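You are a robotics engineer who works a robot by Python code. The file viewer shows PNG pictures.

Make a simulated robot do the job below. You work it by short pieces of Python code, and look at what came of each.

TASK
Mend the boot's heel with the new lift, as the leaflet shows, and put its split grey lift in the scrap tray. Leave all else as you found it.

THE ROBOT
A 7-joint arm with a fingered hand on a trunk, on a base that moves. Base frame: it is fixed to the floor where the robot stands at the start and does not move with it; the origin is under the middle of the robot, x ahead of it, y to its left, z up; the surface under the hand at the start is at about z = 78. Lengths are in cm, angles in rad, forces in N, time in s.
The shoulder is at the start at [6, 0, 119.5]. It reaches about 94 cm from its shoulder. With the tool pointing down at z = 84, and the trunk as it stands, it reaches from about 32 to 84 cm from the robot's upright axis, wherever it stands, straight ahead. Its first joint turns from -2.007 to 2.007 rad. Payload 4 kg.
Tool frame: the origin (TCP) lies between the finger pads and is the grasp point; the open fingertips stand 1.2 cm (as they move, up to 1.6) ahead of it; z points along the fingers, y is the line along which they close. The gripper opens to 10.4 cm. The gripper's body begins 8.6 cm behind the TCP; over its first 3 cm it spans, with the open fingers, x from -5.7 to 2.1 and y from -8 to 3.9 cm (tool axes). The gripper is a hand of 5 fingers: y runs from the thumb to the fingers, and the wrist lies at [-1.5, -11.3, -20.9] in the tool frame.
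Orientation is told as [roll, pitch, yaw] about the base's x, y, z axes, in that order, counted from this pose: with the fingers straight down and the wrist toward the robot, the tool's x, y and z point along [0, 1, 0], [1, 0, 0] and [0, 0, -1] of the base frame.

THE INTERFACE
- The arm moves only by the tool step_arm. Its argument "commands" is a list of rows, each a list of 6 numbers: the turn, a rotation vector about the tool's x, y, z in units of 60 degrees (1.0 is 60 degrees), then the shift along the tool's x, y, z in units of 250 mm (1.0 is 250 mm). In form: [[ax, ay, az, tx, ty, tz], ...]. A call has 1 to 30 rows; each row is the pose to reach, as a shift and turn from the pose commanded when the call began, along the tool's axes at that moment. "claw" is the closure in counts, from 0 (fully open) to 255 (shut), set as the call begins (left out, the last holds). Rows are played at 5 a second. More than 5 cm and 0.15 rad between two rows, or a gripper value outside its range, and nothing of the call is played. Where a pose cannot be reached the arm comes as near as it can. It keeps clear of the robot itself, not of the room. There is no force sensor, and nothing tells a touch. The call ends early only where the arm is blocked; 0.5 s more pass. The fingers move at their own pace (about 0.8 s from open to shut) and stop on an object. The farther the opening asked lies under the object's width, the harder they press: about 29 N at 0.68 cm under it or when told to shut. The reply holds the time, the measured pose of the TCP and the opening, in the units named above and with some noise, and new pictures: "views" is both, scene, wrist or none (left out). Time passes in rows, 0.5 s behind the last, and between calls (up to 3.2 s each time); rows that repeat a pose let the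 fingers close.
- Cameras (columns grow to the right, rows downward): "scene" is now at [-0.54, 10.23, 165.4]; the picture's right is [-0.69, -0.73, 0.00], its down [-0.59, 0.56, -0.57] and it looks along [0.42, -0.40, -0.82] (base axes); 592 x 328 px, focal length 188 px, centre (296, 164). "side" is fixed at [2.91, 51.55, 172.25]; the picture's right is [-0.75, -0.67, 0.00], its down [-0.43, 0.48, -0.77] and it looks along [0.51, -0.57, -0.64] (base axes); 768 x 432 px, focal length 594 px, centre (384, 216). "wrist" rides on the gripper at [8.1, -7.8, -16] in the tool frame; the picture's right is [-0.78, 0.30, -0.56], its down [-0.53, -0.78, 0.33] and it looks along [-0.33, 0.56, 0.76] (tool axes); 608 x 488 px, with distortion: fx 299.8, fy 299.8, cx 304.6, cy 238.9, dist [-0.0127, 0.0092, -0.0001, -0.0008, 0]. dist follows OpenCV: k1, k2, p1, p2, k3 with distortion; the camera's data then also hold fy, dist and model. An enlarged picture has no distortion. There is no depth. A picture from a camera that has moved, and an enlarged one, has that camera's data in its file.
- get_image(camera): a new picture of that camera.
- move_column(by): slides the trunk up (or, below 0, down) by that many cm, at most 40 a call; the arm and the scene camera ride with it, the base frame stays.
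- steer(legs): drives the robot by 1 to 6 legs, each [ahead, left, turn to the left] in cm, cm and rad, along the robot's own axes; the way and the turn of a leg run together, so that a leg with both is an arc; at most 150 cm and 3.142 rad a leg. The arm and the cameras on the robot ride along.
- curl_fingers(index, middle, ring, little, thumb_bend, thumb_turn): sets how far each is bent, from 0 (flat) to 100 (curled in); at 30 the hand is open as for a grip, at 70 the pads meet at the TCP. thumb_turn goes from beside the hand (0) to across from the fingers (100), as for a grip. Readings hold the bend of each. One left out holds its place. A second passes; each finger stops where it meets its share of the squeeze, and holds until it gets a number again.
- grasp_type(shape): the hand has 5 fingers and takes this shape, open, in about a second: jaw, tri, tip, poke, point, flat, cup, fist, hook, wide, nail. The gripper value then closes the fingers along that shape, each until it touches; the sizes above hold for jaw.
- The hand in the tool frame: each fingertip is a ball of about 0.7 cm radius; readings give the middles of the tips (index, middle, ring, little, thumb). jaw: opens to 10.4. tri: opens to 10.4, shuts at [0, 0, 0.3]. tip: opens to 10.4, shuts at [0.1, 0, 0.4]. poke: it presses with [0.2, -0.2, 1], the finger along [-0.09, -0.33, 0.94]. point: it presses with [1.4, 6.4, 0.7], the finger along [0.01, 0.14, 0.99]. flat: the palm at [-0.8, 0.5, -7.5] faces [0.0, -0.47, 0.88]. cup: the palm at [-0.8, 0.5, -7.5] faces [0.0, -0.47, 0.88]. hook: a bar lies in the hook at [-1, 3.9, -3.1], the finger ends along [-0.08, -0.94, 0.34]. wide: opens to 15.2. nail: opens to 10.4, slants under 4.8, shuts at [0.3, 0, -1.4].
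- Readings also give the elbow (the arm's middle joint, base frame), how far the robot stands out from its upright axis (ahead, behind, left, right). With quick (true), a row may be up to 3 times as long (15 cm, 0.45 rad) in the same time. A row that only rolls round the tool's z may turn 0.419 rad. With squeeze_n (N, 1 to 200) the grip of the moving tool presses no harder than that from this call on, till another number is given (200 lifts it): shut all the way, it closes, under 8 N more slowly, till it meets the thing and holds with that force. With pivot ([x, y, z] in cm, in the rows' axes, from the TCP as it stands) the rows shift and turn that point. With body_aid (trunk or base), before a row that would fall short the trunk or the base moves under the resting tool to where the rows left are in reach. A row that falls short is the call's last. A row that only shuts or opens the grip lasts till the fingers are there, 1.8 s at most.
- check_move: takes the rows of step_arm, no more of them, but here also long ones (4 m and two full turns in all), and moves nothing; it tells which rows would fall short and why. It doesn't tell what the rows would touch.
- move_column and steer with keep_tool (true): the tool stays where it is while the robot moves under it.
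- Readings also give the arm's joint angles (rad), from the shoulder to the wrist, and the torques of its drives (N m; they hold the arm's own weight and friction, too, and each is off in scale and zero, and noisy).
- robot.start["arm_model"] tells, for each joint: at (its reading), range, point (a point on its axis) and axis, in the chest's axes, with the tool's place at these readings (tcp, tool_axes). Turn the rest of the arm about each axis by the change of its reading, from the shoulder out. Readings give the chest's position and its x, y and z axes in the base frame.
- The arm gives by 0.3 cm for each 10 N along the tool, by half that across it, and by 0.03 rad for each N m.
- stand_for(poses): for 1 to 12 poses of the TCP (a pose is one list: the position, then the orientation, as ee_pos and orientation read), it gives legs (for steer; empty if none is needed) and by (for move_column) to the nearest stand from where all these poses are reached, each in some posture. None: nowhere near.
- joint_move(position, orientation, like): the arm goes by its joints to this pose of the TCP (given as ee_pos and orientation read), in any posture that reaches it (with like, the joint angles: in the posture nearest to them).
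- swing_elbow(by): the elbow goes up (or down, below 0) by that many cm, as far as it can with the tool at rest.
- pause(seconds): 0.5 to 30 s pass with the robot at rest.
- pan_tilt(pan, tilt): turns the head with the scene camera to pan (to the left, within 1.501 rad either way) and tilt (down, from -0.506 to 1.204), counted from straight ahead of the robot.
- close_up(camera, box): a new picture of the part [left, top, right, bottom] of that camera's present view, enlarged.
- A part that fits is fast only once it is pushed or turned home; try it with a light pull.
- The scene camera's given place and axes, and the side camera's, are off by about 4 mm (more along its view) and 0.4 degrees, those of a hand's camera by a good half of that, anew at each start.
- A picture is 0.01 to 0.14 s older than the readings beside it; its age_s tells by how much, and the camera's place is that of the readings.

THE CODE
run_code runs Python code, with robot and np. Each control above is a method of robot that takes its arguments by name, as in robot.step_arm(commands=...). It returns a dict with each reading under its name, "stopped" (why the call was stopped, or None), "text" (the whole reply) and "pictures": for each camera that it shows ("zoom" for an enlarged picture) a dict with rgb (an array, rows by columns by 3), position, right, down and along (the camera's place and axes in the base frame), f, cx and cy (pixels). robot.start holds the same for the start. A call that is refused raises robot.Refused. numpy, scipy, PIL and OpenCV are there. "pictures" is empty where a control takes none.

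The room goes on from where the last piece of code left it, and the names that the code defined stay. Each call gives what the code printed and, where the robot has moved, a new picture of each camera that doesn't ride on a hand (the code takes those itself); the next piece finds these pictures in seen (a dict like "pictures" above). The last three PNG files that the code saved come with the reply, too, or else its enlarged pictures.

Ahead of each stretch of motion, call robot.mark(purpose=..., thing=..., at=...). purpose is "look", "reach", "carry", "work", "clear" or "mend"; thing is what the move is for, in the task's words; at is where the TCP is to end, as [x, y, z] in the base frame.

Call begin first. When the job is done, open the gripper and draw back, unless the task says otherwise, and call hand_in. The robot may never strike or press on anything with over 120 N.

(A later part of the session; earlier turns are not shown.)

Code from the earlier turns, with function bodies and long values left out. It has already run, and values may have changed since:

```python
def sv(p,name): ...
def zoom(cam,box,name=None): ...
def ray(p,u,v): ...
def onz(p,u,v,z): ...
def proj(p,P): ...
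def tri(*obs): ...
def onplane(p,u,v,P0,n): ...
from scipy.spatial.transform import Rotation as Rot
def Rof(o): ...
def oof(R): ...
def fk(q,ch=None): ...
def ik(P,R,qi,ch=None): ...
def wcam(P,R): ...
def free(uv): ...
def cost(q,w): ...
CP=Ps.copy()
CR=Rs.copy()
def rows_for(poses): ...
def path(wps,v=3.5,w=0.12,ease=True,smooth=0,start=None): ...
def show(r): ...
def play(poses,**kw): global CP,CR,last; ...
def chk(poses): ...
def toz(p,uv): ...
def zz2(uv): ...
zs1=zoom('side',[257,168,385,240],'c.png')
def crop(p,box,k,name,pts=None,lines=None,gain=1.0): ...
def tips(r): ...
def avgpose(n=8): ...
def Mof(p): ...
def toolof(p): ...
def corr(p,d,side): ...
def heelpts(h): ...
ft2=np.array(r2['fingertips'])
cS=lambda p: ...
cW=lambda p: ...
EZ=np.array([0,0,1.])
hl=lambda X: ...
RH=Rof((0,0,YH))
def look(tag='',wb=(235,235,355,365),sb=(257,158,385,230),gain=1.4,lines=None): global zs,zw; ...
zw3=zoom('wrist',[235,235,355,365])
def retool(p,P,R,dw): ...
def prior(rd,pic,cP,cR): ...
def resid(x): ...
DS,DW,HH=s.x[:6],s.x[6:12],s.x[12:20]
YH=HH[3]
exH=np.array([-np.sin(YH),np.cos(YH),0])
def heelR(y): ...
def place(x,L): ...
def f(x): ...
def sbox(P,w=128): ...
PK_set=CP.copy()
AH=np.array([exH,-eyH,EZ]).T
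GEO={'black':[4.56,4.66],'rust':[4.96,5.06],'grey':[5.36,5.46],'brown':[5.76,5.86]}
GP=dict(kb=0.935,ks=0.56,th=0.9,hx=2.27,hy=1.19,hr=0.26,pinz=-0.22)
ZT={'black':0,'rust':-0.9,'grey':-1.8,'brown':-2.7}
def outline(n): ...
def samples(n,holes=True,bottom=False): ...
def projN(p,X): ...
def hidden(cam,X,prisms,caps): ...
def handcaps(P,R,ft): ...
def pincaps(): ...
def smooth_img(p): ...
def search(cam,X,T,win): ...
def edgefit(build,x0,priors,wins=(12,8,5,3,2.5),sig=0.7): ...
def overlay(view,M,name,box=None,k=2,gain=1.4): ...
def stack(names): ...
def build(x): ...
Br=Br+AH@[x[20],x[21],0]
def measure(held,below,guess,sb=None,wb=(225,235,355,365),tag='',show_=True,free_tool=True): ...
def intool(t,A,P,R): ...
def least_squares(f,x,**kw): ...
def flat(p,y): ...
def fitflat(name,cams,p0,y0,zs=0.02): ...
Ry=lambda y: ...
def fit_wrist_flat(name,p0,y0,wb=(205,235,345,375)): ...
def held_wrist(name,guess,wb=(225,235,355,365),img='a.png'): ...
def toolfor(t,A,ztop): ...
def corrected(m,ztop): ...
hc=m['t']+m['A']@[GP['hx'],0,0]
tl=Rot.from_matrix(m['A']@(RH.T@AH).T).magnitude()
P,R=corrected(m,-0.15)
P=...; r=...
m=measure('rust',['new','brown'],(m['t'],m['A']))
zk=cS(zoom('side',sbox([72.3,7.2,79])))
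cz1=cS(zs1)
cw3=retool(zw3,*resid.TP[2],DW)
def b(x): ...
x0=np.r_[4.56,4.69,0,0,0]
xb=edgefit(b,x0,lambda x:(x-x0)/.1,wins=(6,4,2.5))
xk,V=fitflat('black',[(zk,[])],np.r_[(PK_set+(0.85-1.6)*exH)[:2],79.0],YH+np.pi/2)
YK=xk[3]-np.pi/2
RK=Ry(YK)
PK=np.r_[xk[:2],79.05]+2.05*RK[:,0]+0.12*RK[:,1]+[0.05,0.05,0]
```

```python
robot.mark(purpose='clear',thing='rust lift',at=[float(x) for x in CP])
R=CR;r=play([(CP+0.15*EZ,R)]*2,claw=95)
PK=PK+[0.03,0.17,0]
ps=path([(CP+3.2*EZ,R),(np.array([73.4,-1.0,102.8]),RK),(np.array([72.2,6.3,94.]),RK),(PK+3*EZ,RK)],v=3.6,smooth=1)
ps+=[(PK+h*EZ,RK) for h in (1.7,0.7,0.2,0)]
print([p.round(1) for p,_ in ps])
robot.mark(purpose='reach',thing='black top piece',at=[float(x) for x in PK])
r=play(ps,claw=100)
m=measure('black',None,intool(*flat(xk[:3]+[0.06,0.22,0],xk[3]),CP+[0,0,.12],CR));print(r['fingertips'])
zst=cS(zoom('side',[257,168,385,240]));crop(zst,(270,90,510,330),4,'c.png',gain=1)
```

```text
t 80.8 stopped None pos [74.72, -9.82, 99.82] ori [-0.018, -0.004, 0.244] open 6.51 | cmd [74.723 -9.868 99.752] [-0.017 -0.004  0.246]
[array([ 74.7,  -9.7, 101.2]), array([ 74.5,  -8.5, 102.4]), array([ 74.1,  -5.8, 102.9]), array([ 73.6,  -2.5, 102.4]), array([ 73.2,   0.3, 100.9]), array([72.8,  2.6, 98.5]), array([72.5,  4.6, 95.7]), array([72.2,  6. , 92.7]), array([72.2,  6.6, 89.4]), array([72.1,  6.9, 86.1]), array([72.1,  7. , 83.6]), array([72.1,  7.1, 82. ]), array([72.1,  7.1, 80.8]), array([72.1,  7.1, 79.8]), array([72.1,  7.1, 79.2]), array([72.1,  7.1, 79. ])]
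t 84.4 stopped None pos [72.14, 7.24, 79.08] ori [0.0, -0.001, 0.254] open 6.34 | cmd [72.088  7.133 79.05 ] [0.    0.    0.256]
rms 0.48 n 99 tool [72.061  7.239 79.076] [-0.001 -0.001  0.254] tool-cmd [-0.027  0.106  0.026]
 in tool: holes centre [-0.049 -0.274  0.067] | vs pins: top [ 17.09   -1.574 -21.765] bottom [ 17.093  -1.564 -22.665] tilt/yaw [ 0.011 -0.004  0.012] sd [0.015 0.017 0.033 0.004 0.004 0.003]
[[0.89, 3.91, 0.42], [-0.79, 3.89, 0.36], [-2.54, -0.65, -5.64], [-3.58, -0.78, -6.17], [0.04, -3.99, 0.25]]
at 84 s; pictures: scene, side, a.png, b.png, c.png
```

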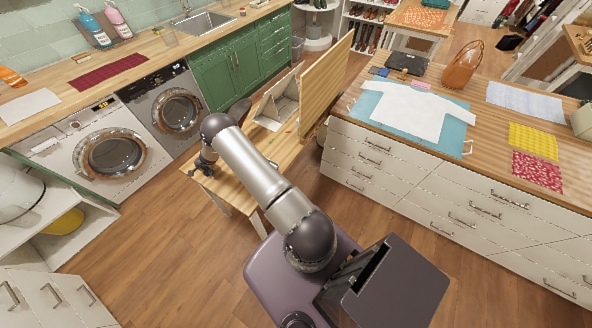

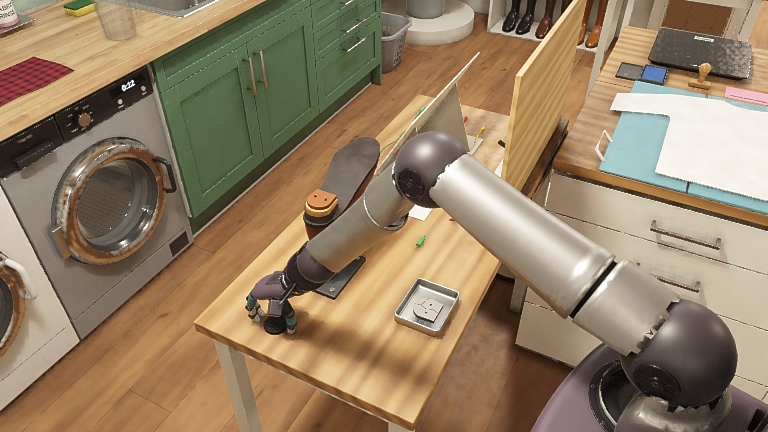

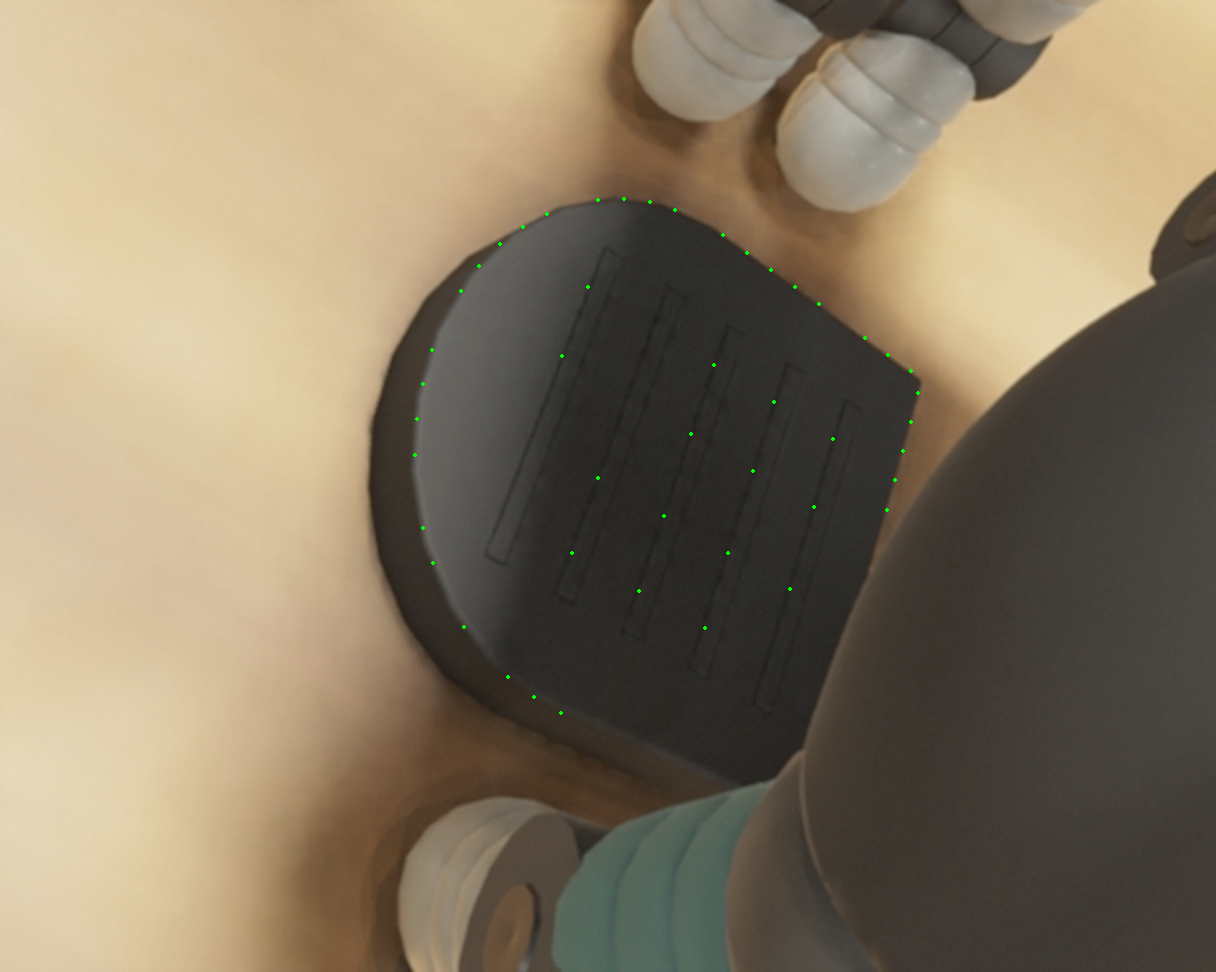

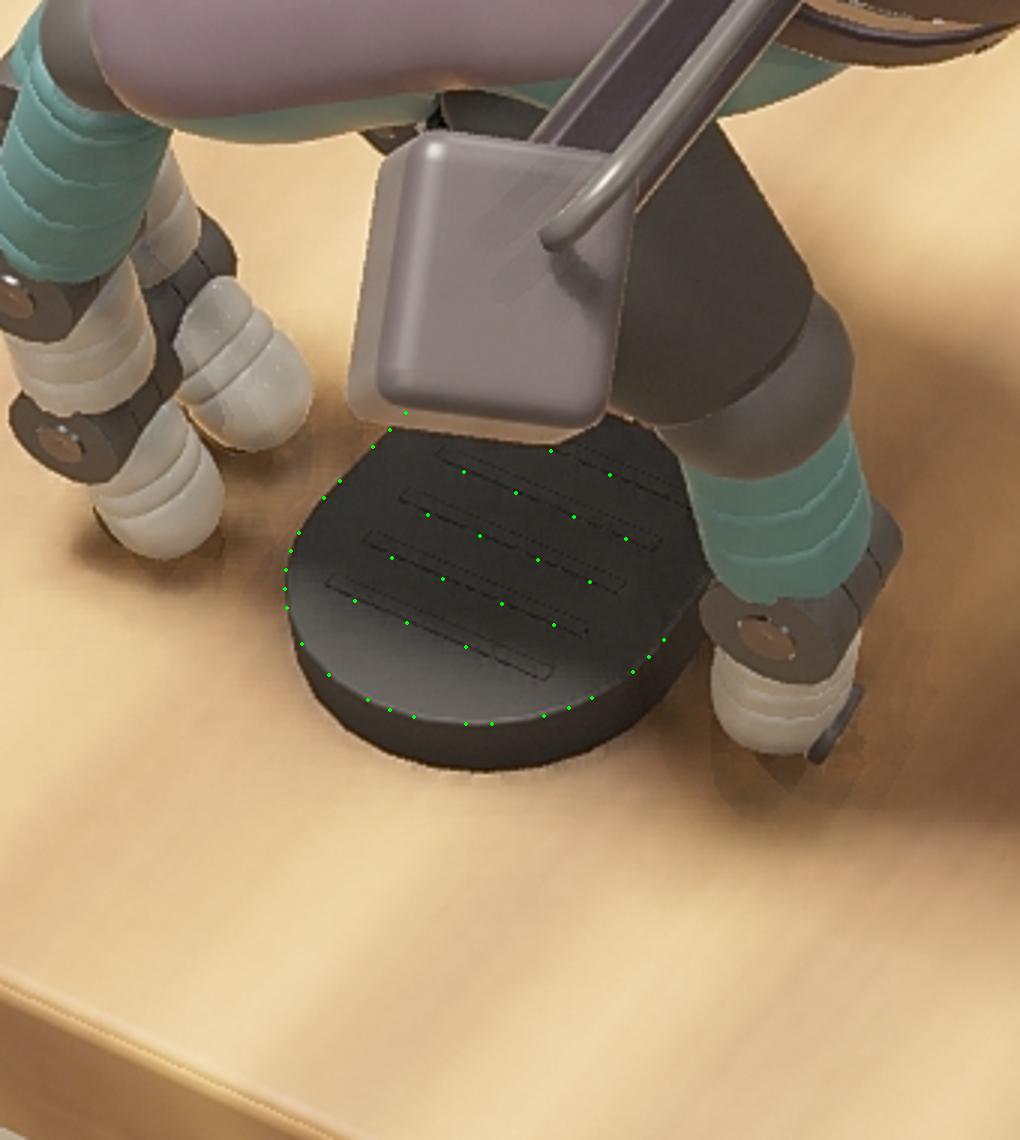

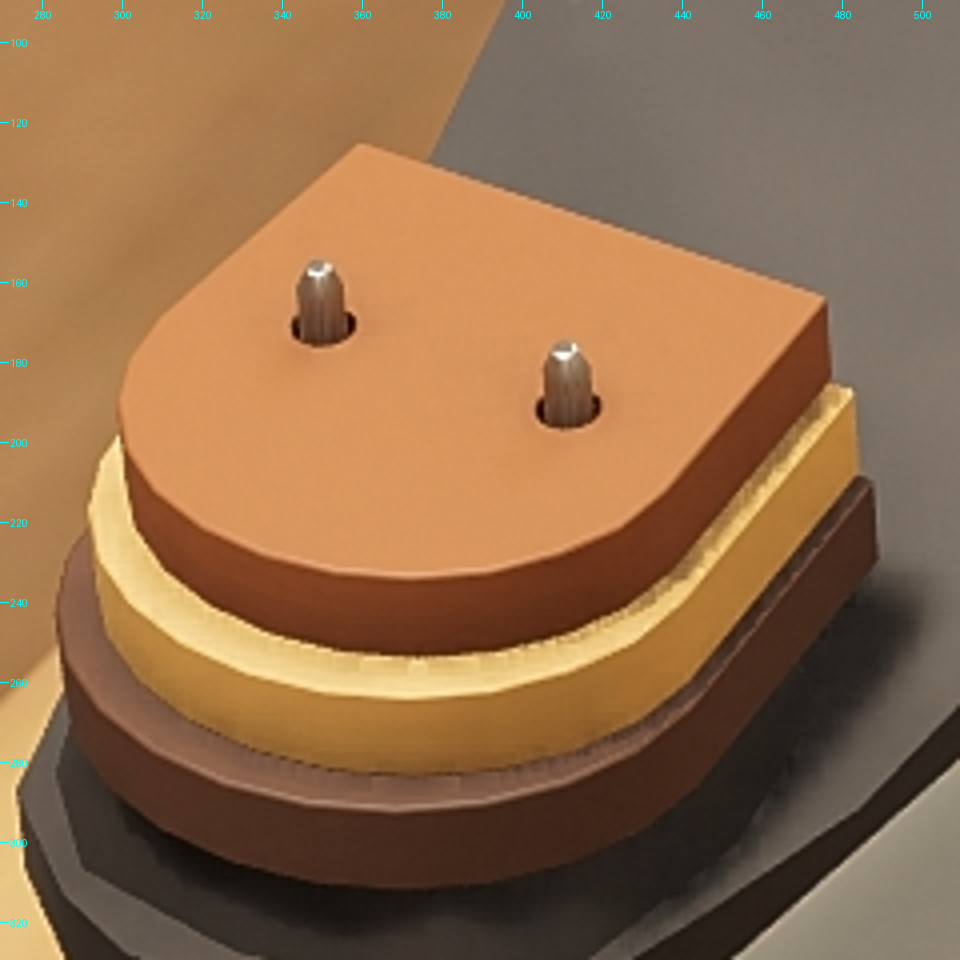

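```python
smooth_img(zst);NM=['rust','new','brown']
def stk(x): return [(n,(Br+ZT[n]*EZ+AH@x[4*i:4*i+3],Rot.from_euler('z',x[4*i+3]).as_matrix()@AH),i==0,False) for i,n in enumerate(NM)]
XS=edgefit(lambda x:[(zst,stk(x),pincaps())],np.zeros(12),lambda x:x/np.tile([.06,.06,.015,.03],3),wins=(7,5,3,2.5));print(XS.reshape(3,4),edgefit.rms)
def stack(names): return [s for s in stk(XS) if s[0] in names]
P=CP-0.28*RK[:,0]-0.08*RK[:,1]
robot.mark(purpose='reach',thing='black top piece',at=[float(x) for x in P])
r=play([(P,RK)]*5,claw=255,squeeze_n=8);print(r['fingertips'])
m=measure('black',None,(m['t']+[0.28,0.08,0],m['A']),show_=False)
hc=m['t']+m['A']@[GP['hx'],0,0];tl=Rot.from_matrix(m['A']@(RH.T@AH).T).magnitude()
if hc[2]<0.26 and tl<0.06 and 3.6<r['opening']<4.4:
    PA,RA=toolfor(m['t'],m['A'],GP['pinz']+0.6+0.9);print(PA,oof(RA))
    P0=CP.copy();ps=[(P0+h*EZ,RK) for h in (0.15,0.7,1.6)]
    ps+=path([(P0+[0.1,-0.6,15],RK),(np.array([73.0,0.5,102.8]),RA),(PA+1.6*EZ,RA)],v=3.3,smooth=1,start=ps[-1])
    ps+=[(PA+h*EZ,RA) for h in (0.9,0.3,0)]
    print([p.round(1) for p,_ in ps])
    robot.mark(purpose='carry',thing='black top piece',at=[float(x) for x in PA])
    r=play(ps);print(r['fingertips'],r['joint torques'])
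    m=measure('black',NM,(m['t'],m['A']))
```

```text
[[ 0.021  0.024 -0.003 -0.002]
 [ 0.043  0.04  -0.005  0.004]
 [ 0.043  0.008 -0.003  0.   ]] 0.2163133771849712
t 86.0 stopped None pos [72.03, 6.95, 79.21] ori [0.0, -0.003, 0.252] open 4.16 | cmd [72.081  6.842 79.05 ] [0.    0.    0.256]
[[0.86, 2.39, 0.4], [-0.76, 2.54, 0.28], [-2.54, -0.65, -5.64], [-3.58, -0.78, -6.17], [0.02, -3.43, 0.3]]
rms 0.45 n 95 tool [72.054  6.897 79.134] [ 0.    -0.002  0.252] tool-cmd [-0.028  0.055  0.084]
 in tool: holes centre [ 0.248 -0.61  -0.002] | vs pins: top [ 17.058  -1.147 -21.64 ] bottom [ 17.063  -1.133 -22.539] tilt/yaw [ 0.015 -0.006  0.034] sd [0.016 0.02  0.037 0.004 0.005 0.004]
[ 75.165  -9.937 101.974] [-0.005 -0.017  0.217]
[array([72.1,  6.8, 79.2]), array([72.1,  6.8, 79.8]), array([72.1,  6.8, 80.6]), array([72.1,  6.8, 82. ]), array([72.1,  6.7, 84.2]), array([72.1,  6.6, 87.1]), array([72.2,  6.4, 90.2]), array([72.2,  6. , 93.2]), array([72.4,  4.9, 96. ]), array([72.6,  3.3, 98.6]), array([ 72.9,   1.5, 100.9]), array([ 73.3,  -0.8, 102.5]), array([ 73.9,  -3.6, 103.1]), array([ 74.4,  -6.4, 103.3]), array([ 74.9,  -8.6, 103.5]), array([ 75.2,  -9.9, 103.6]), array([ 75.2,  -9.9, 102.9]), array([ 75.2,  -9.9, 102.3]), array([ 75.2,  -9.9, 102. ])]
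t 90.2 stopped None pos [75.15, -10.06, 102.1] ori [-0.007, -0.016, 0.215] open 3.83 | cmd [ 75.165  -9.937 101.974] [-0.005 -0.017  0.217]
[[0.86, 2.39, 0.4], [-0.92, 2.31, 0.43], [-2.48, -0.43, -6.6], [-3.75, -0.5, -6.99], [-0.03, -3.23, 0.23]] [0.87, -14.47, -1.57, -7.1, 0.39, -0.41, 0.02]
rms 0.37 n 248 tool [ 75.233 -10.003 102.132] [-0.006 -0.015  0.215] tool-cmd [ 0.067 -0.066  0.157]
 in tool: holes centre [ 0.179 -0.474  0.17 ] | vs pins: top [-0.155 -0.166  1.179] bottom [-0.179 -0.165  0.279] tilt/yaw [ 0.001  0.027 -0.018] sd [0.011 0.013 0.025 0.004 0.003 0.003]
at 90 s; pictures: scene, side, a.png, b.png
```

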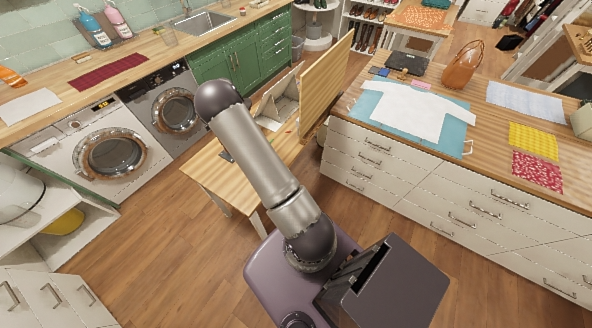

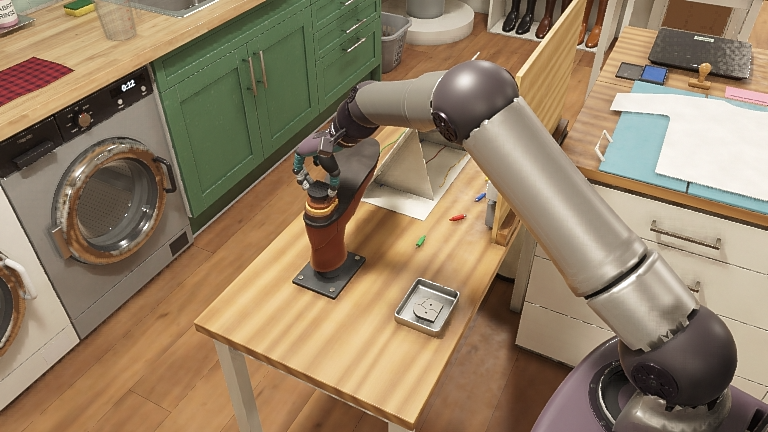

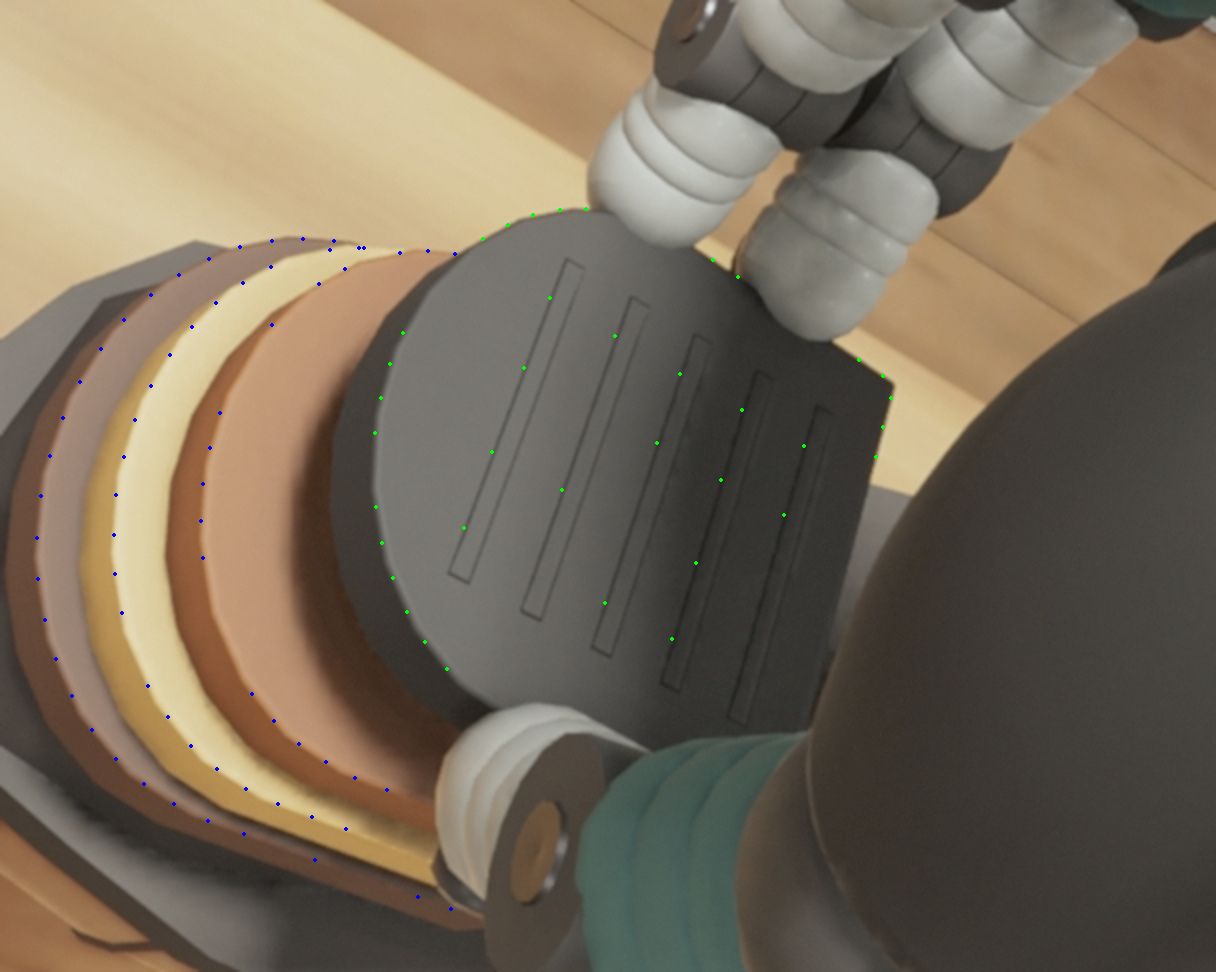

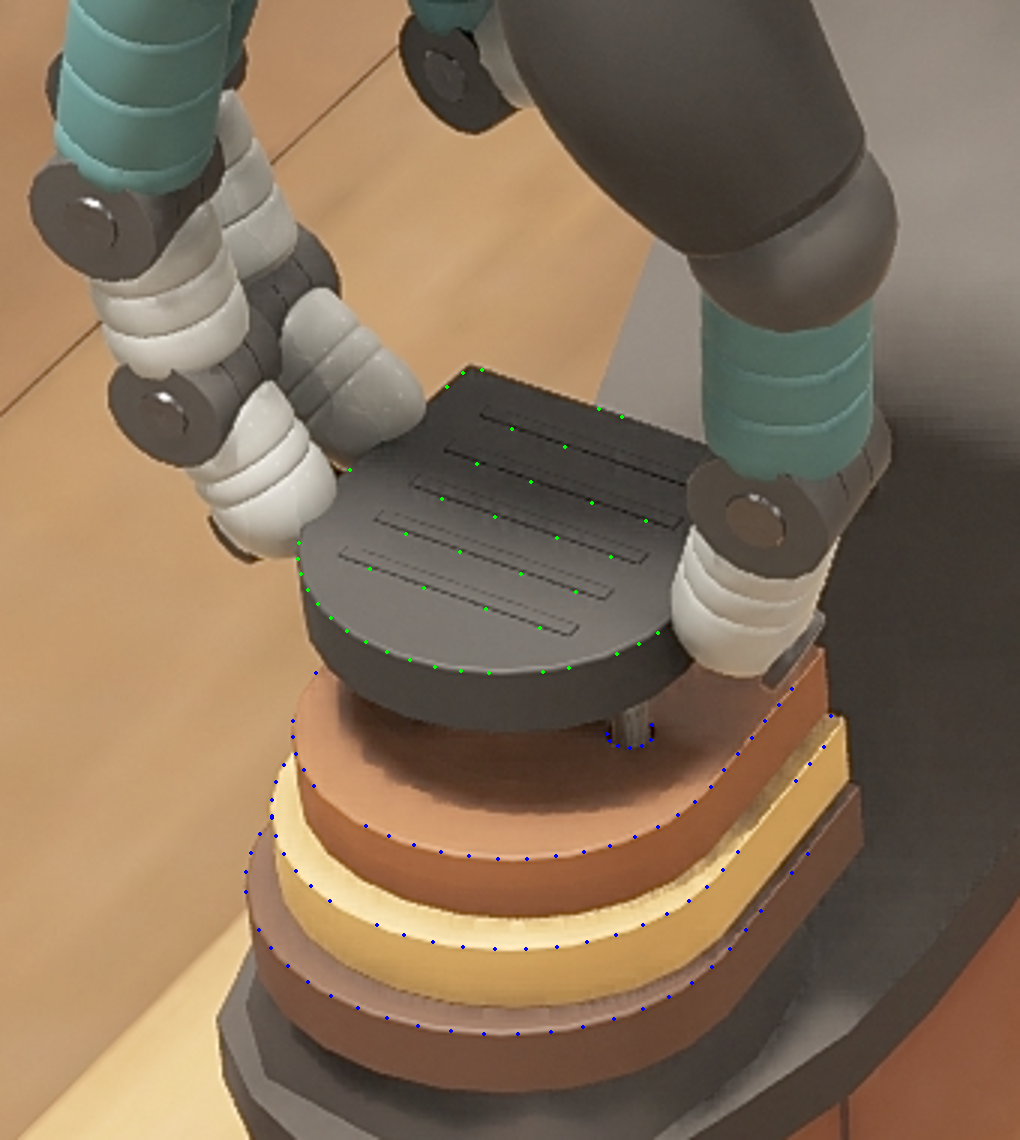

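```python
AIM=np.array([0.0,0.0,0])
P,R=corrected(m,0.75);print(P,oof(R))
robot.mark(purpose='work',thing='black top piece onto the heel pins',at=[float(x) for x in P])
r=play([(P+h*EZ,R) for h in (0.25,0.1,0)])
m=measure('black',NM,(m['t'],m['A']),show_=False)
```

```text
[ 74.969  -9.823 101.541] [ 0.022 -0.017  0.235]
t 91.4 stopped None pos [75.04, -9.88, 101.59] ori [0.018, -0.02, 0.233] open 3.79 | cmd [ 74.969  -9.823 101.541] [ 0.022 -0.017  0.235]
rms 0.37 n 231 tool [ 75.004  -9.819 101.613] [ 0.019 -0.019  0.233] tool-cmd [0.035 0.004 0.073]
 in tool: holes centre [ 0.203 -0.461  0.245] | vs pins: top [ 0.101 -0.002  0.589] bottom [ 0.092 -0.02  -0.311] tilt/yaw [-0.02   0.01  -0.019] sd [0.011 0.012 0.024 0.004 0.003 0.003]
at 91 s; pictures: scene, side, 200_zoom.png, 201_zoom.png
```

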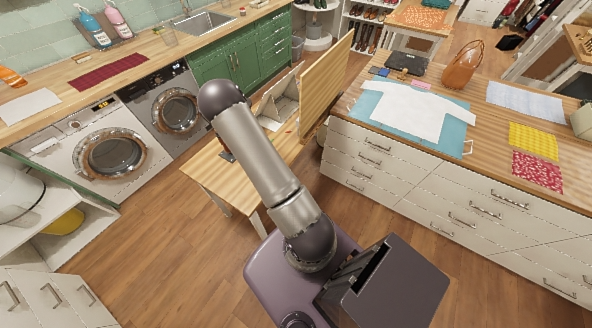

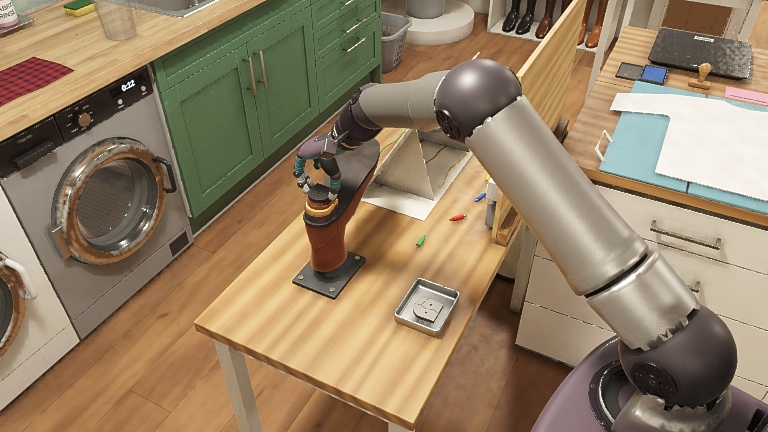

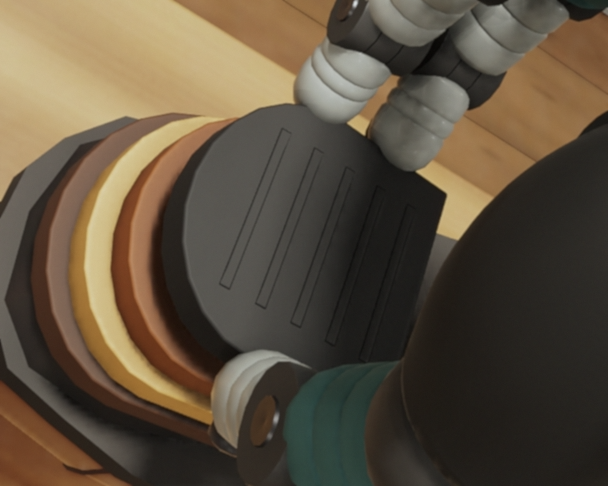

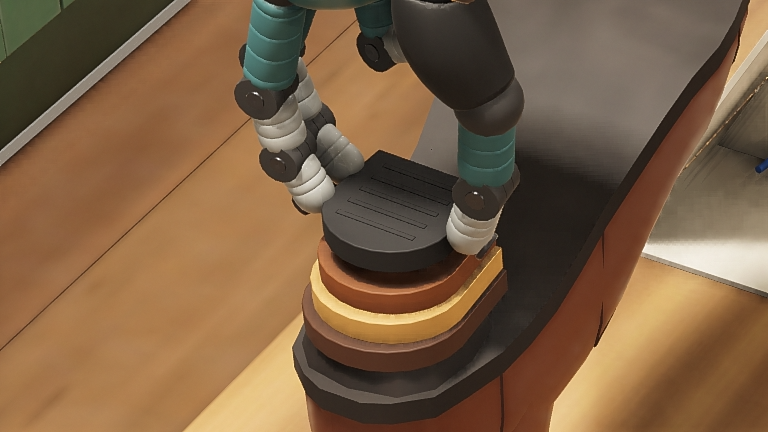

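```python
Pc,Rc=corrected(m,-0.02)
R=Rot.from_euler('z',0.017).as_matrix()@CR
P=CP+AH@[-0.085,0.01,0];P[2]=Pc[2]-0.25;print(P,Pc)
robot.mark(purpose='work',thing='black top piece onto the heel pins',at=[float(x) for x in P])
d=CP[2]-P[2]
r=play([(P+h*d*EZ,R) for h in (0.97,0.8,0.6,0.4,0.2,0)]);print(r['fingertips'],r['joint torques'])
m=measure('black',NM,(m['t'],m['A']))
```

```text
[ 74.98   -9.908 100.67 ] [ 74.999  -9.913 100.92 ]
t 92.9 stopped None pos [75.1, -9.8, 100.97] ori [0.02, -0.019, 0.249] open 3.81 | cmd [ 74.98   -9.908 100.67 ] [ 0.022 -0.017  0.252]
[[0.86, 2.39, 0.4], [-0.88, 2.39, 0.37], [-2.48, -0.43, -6.6], [-3.75, -0.5, -6.99], [0.04, -3.22, 0.31]] [-0.03, -13.48, -1.04, -5.53, 0.18, -0.25, -0.11]
rms 0.33 n 222 tool [ 75.086  -9.89  100.915] [ 0.019 -0.018  0.249] tool-cmd [0.106 0.018 0.245]
 in tool: holes centre [ 0.192 -0.469  0.09 ] | vs pins: top [-0.009 -0.049  0.046] bottom [ 0.029 -0.051 -0.853] tilt/yaw [-0.003 -0.043  0.01 ] sd [0.011 0.012 0.024 0.004 0.003 0.003]
at 93 s; pictures: scene, side, a.png, b.png
```

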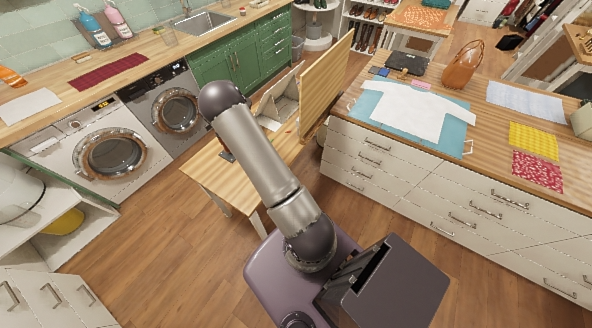

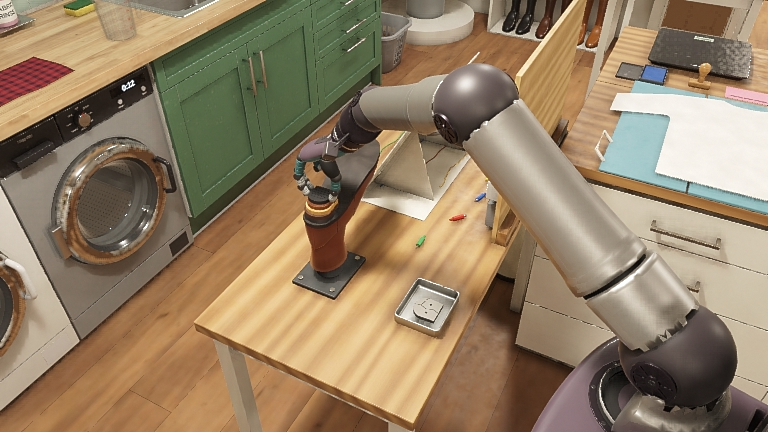

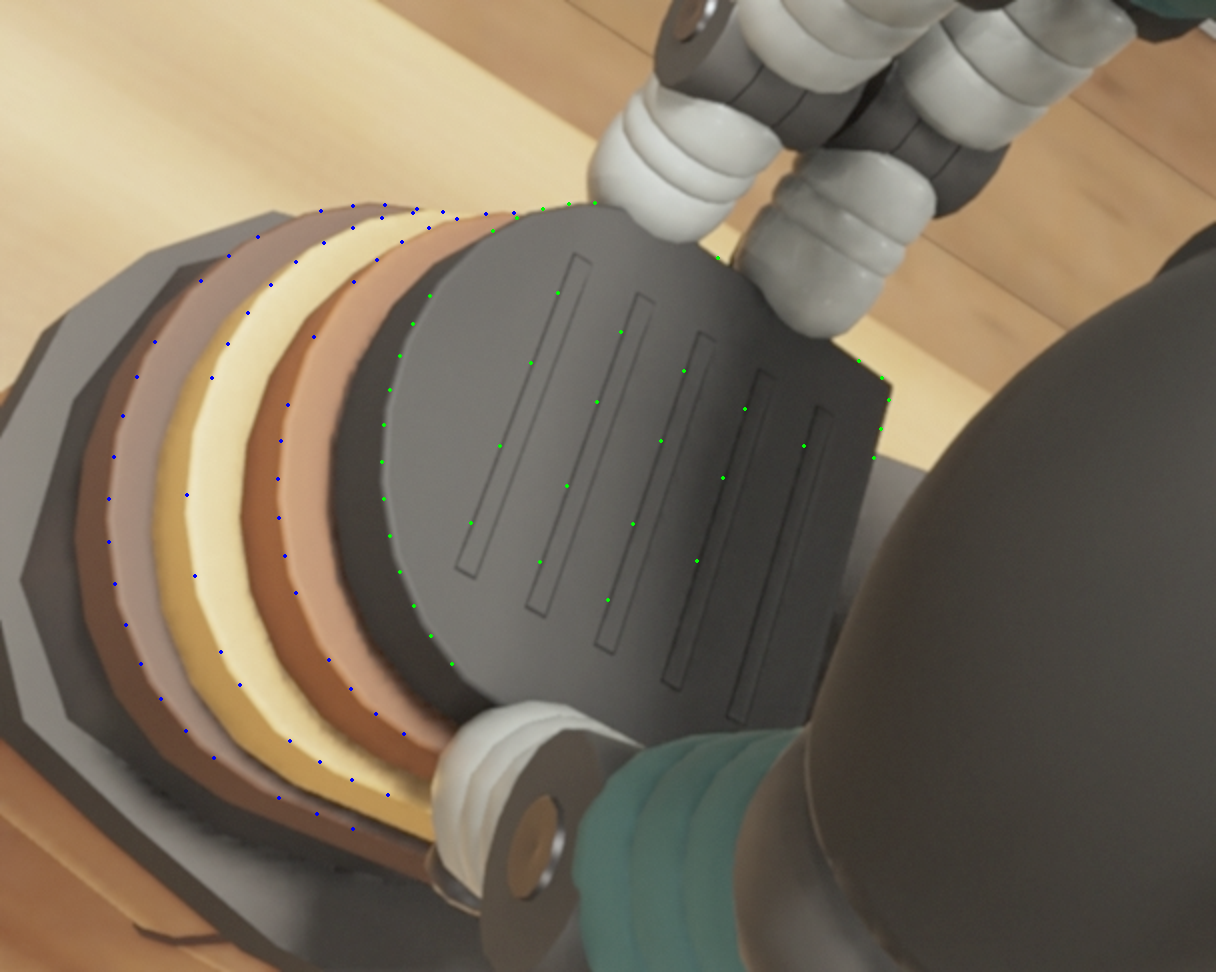

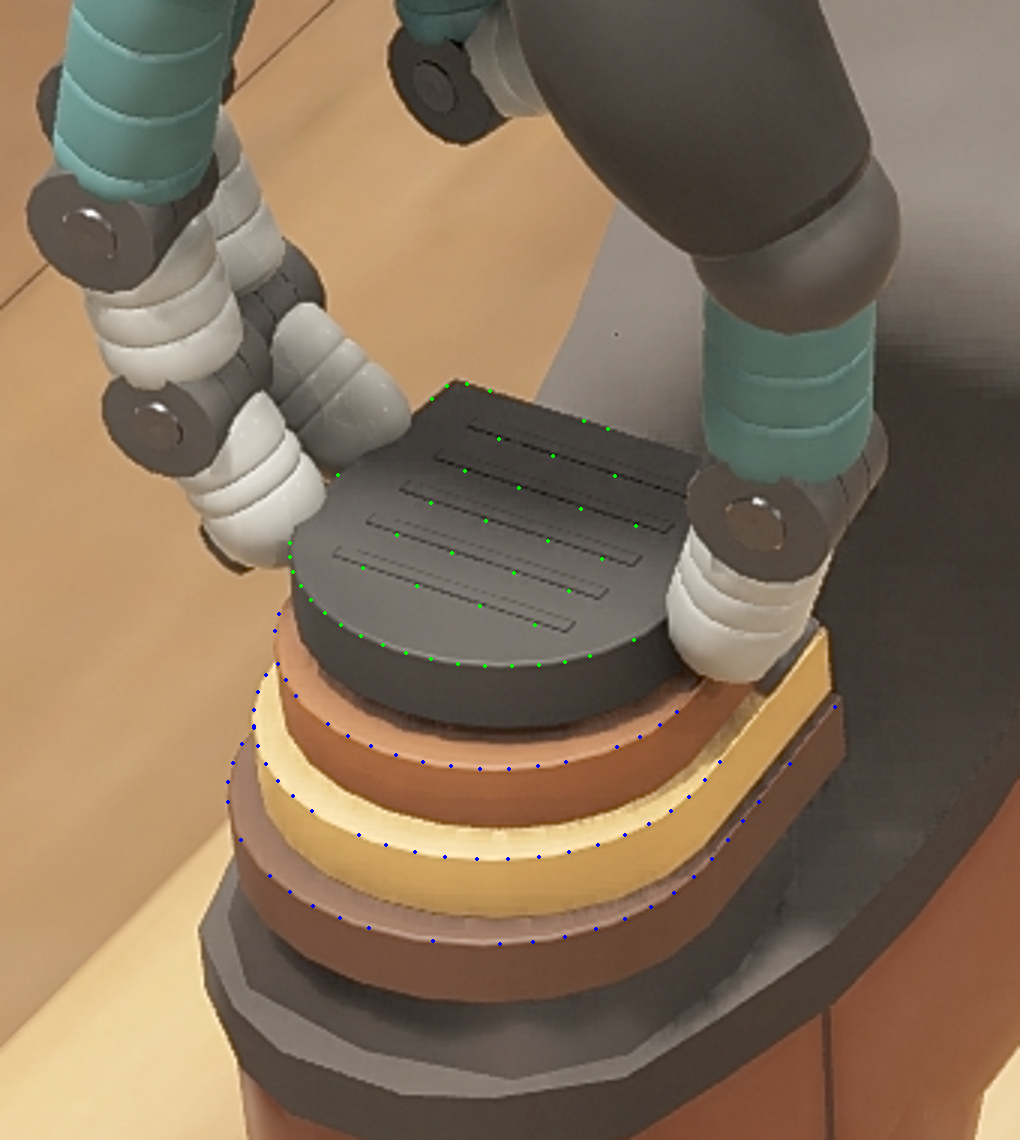

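```python
R=Rof((-0.005,-0.008,0.245));P=CP+AH@[0.02,0.06,0];P[2]=CP[2]-0.75
robot.mark(purpose='work',thing='black top piece (press home)',at=[float(x) for x in P])
ps=path([(P,R)],v=0.16,ease=False)+[(P,R)]
r=play(ps,squeeze_n=18);print(r['fingertips'],r['joint torques'])
m=measure('black',NM,(m['t'],m['A']))
```

```text
t 94.3 stopped None pos [74.95, -9.83, 100.73] ori [-0.006, -0.014, 0.244] open 3.78 | cmd [74.917 -9.903 99.92 ] [-0.005 -0.008  0.245]
[[0.93, 2.31, 0.45], [-0.93, 2.24, 0.23], [-2.51, -0.44, -6.54], [-3.75, -0.5, -6.99], [0.04, -3.22, 0.31]] [-0.15, -9.27, -1.12, -1.66, -0.71, 0.08, -0.01]
rms 0.32 n 221 tool [ 75.045  -9.86  100.662] [-0.007 -0.012  0.243] tool-cmd [0.128 0.043 0.742]
 in tool: holes centre [ 0.151 -0.457 -0.091] | vs pins: top [-0.01  -0.027 -0.028] bottom [-0.008 -0.022 -0.928] tilt/yaw [ 0.005 -0.002  0.012] sd [0.011 0.012 0.023 0.004 0.003 0.003]
at 94 s; pictures: scene, side, a.png, b.png
```

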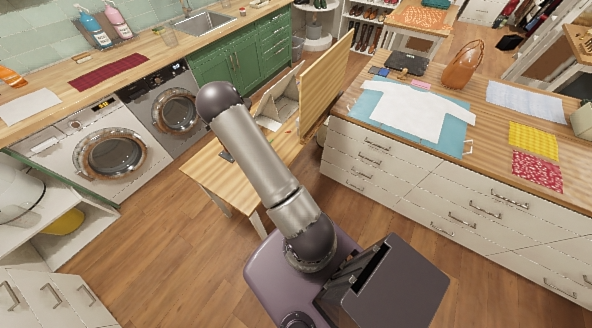

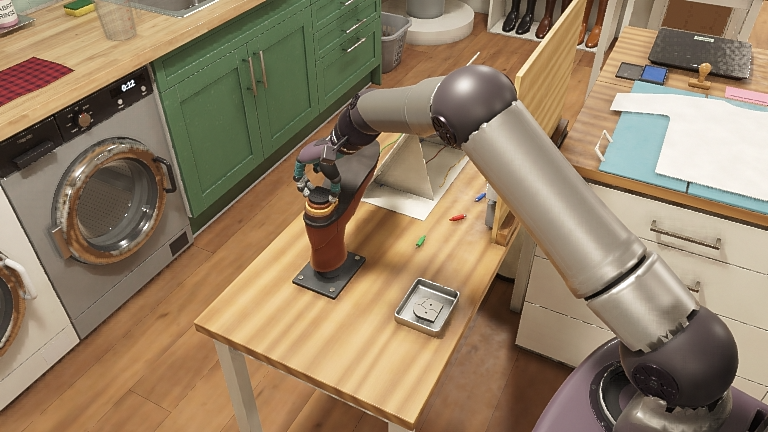

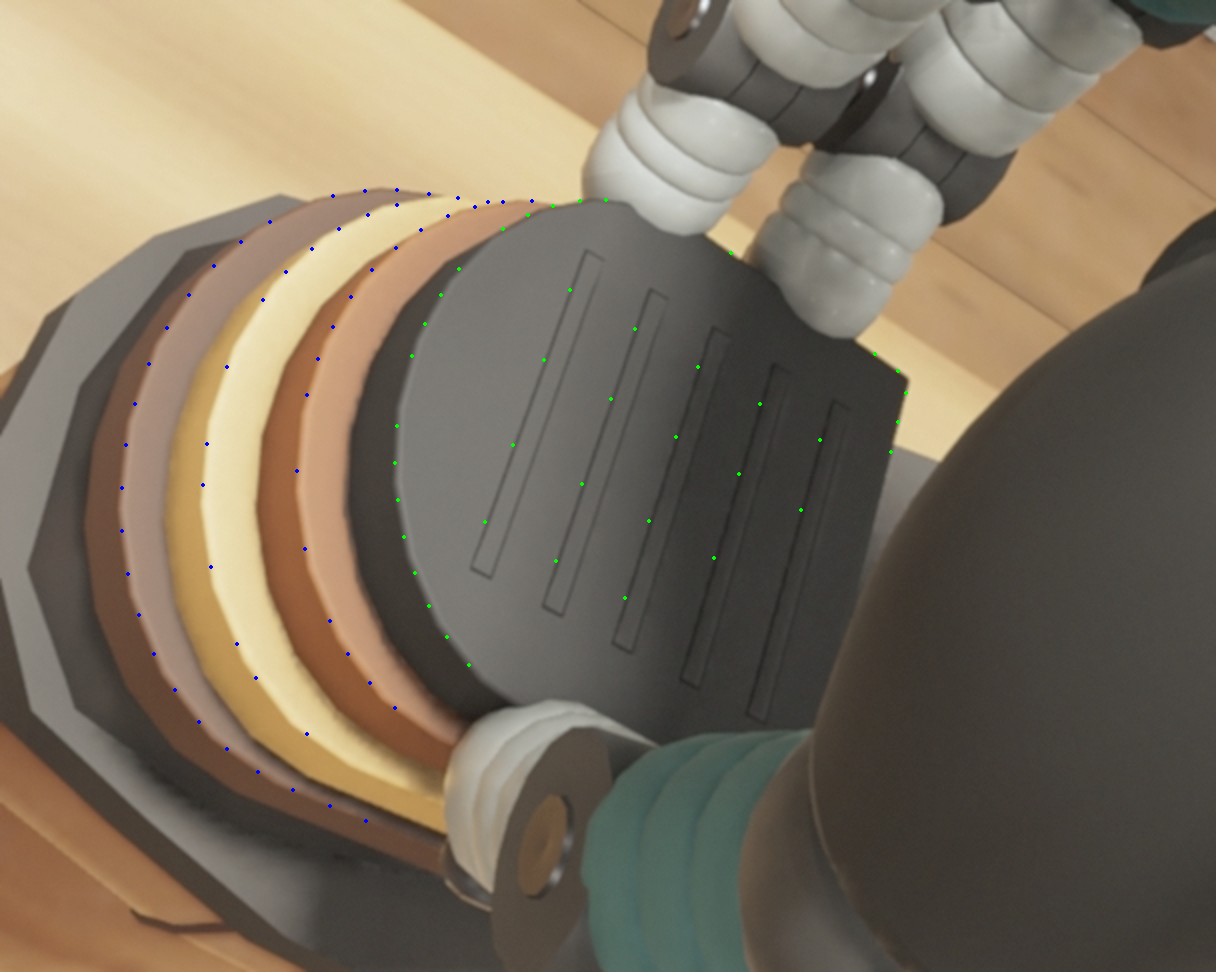

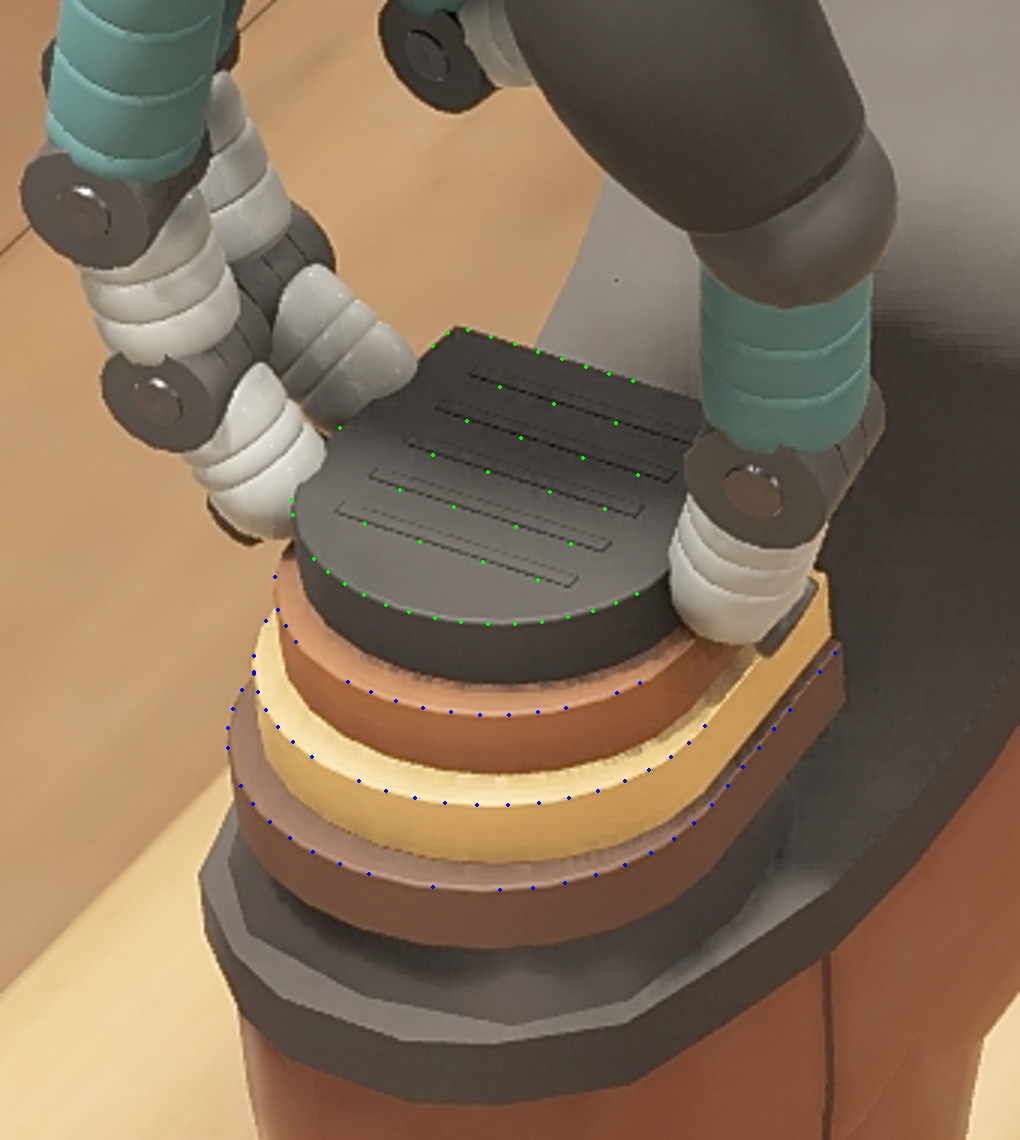

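```python
P=CP+[0.05,0.03,0];P[2]=101.2
robot.mark(purpose='work',thing='black top piece (light pull)',at=[float(x) for x in P])
r=play([(P-h*EZ,CR) for h in (0.85,0.5,0.22,0)],squeeze_n=8);print(r['fingertips'],r['joint torques'])
m=measure('black',NM,(m['t'],m['A']))
```

```text
t 95.3 stopped None pos [74.9, -9.92, 101.07] ori [-0.003, -0.006, 0.243] open 3.77 | cmd [ 74.967  -9.873 101.2  ] [-0.005 -0.008  0.245]
[[0.9, 2.47, 0.43], [-0.96, 2.41, 0.38], [-2.58, -0.39, -6.59], [-3.65, -0.52, -7.13], [0.04, -3.22, 0.31]] [-0.35, -16.3, -2.1, -7.84, 0.47, -0.35, 0.06]
rms 0.48 n 202 tool [ 75.029  -9.858 101.02 ] [-0.004 -0.006  0.243] tool-cmd [ 0.062  0.016 -0.18 ]
 in tool: holes centre [ 1.201 -1.181 -0.731] | vs pins: top [1.056 0.706 0.965] bottom [1.07  0.695 0.065] tilt/yaw [-0.013 -0.015  0.031] sd [0.015 0.013 0.032 0.005 0.004 0.005]
at 95 s; pictures: scene, side, a.png, b.png
```

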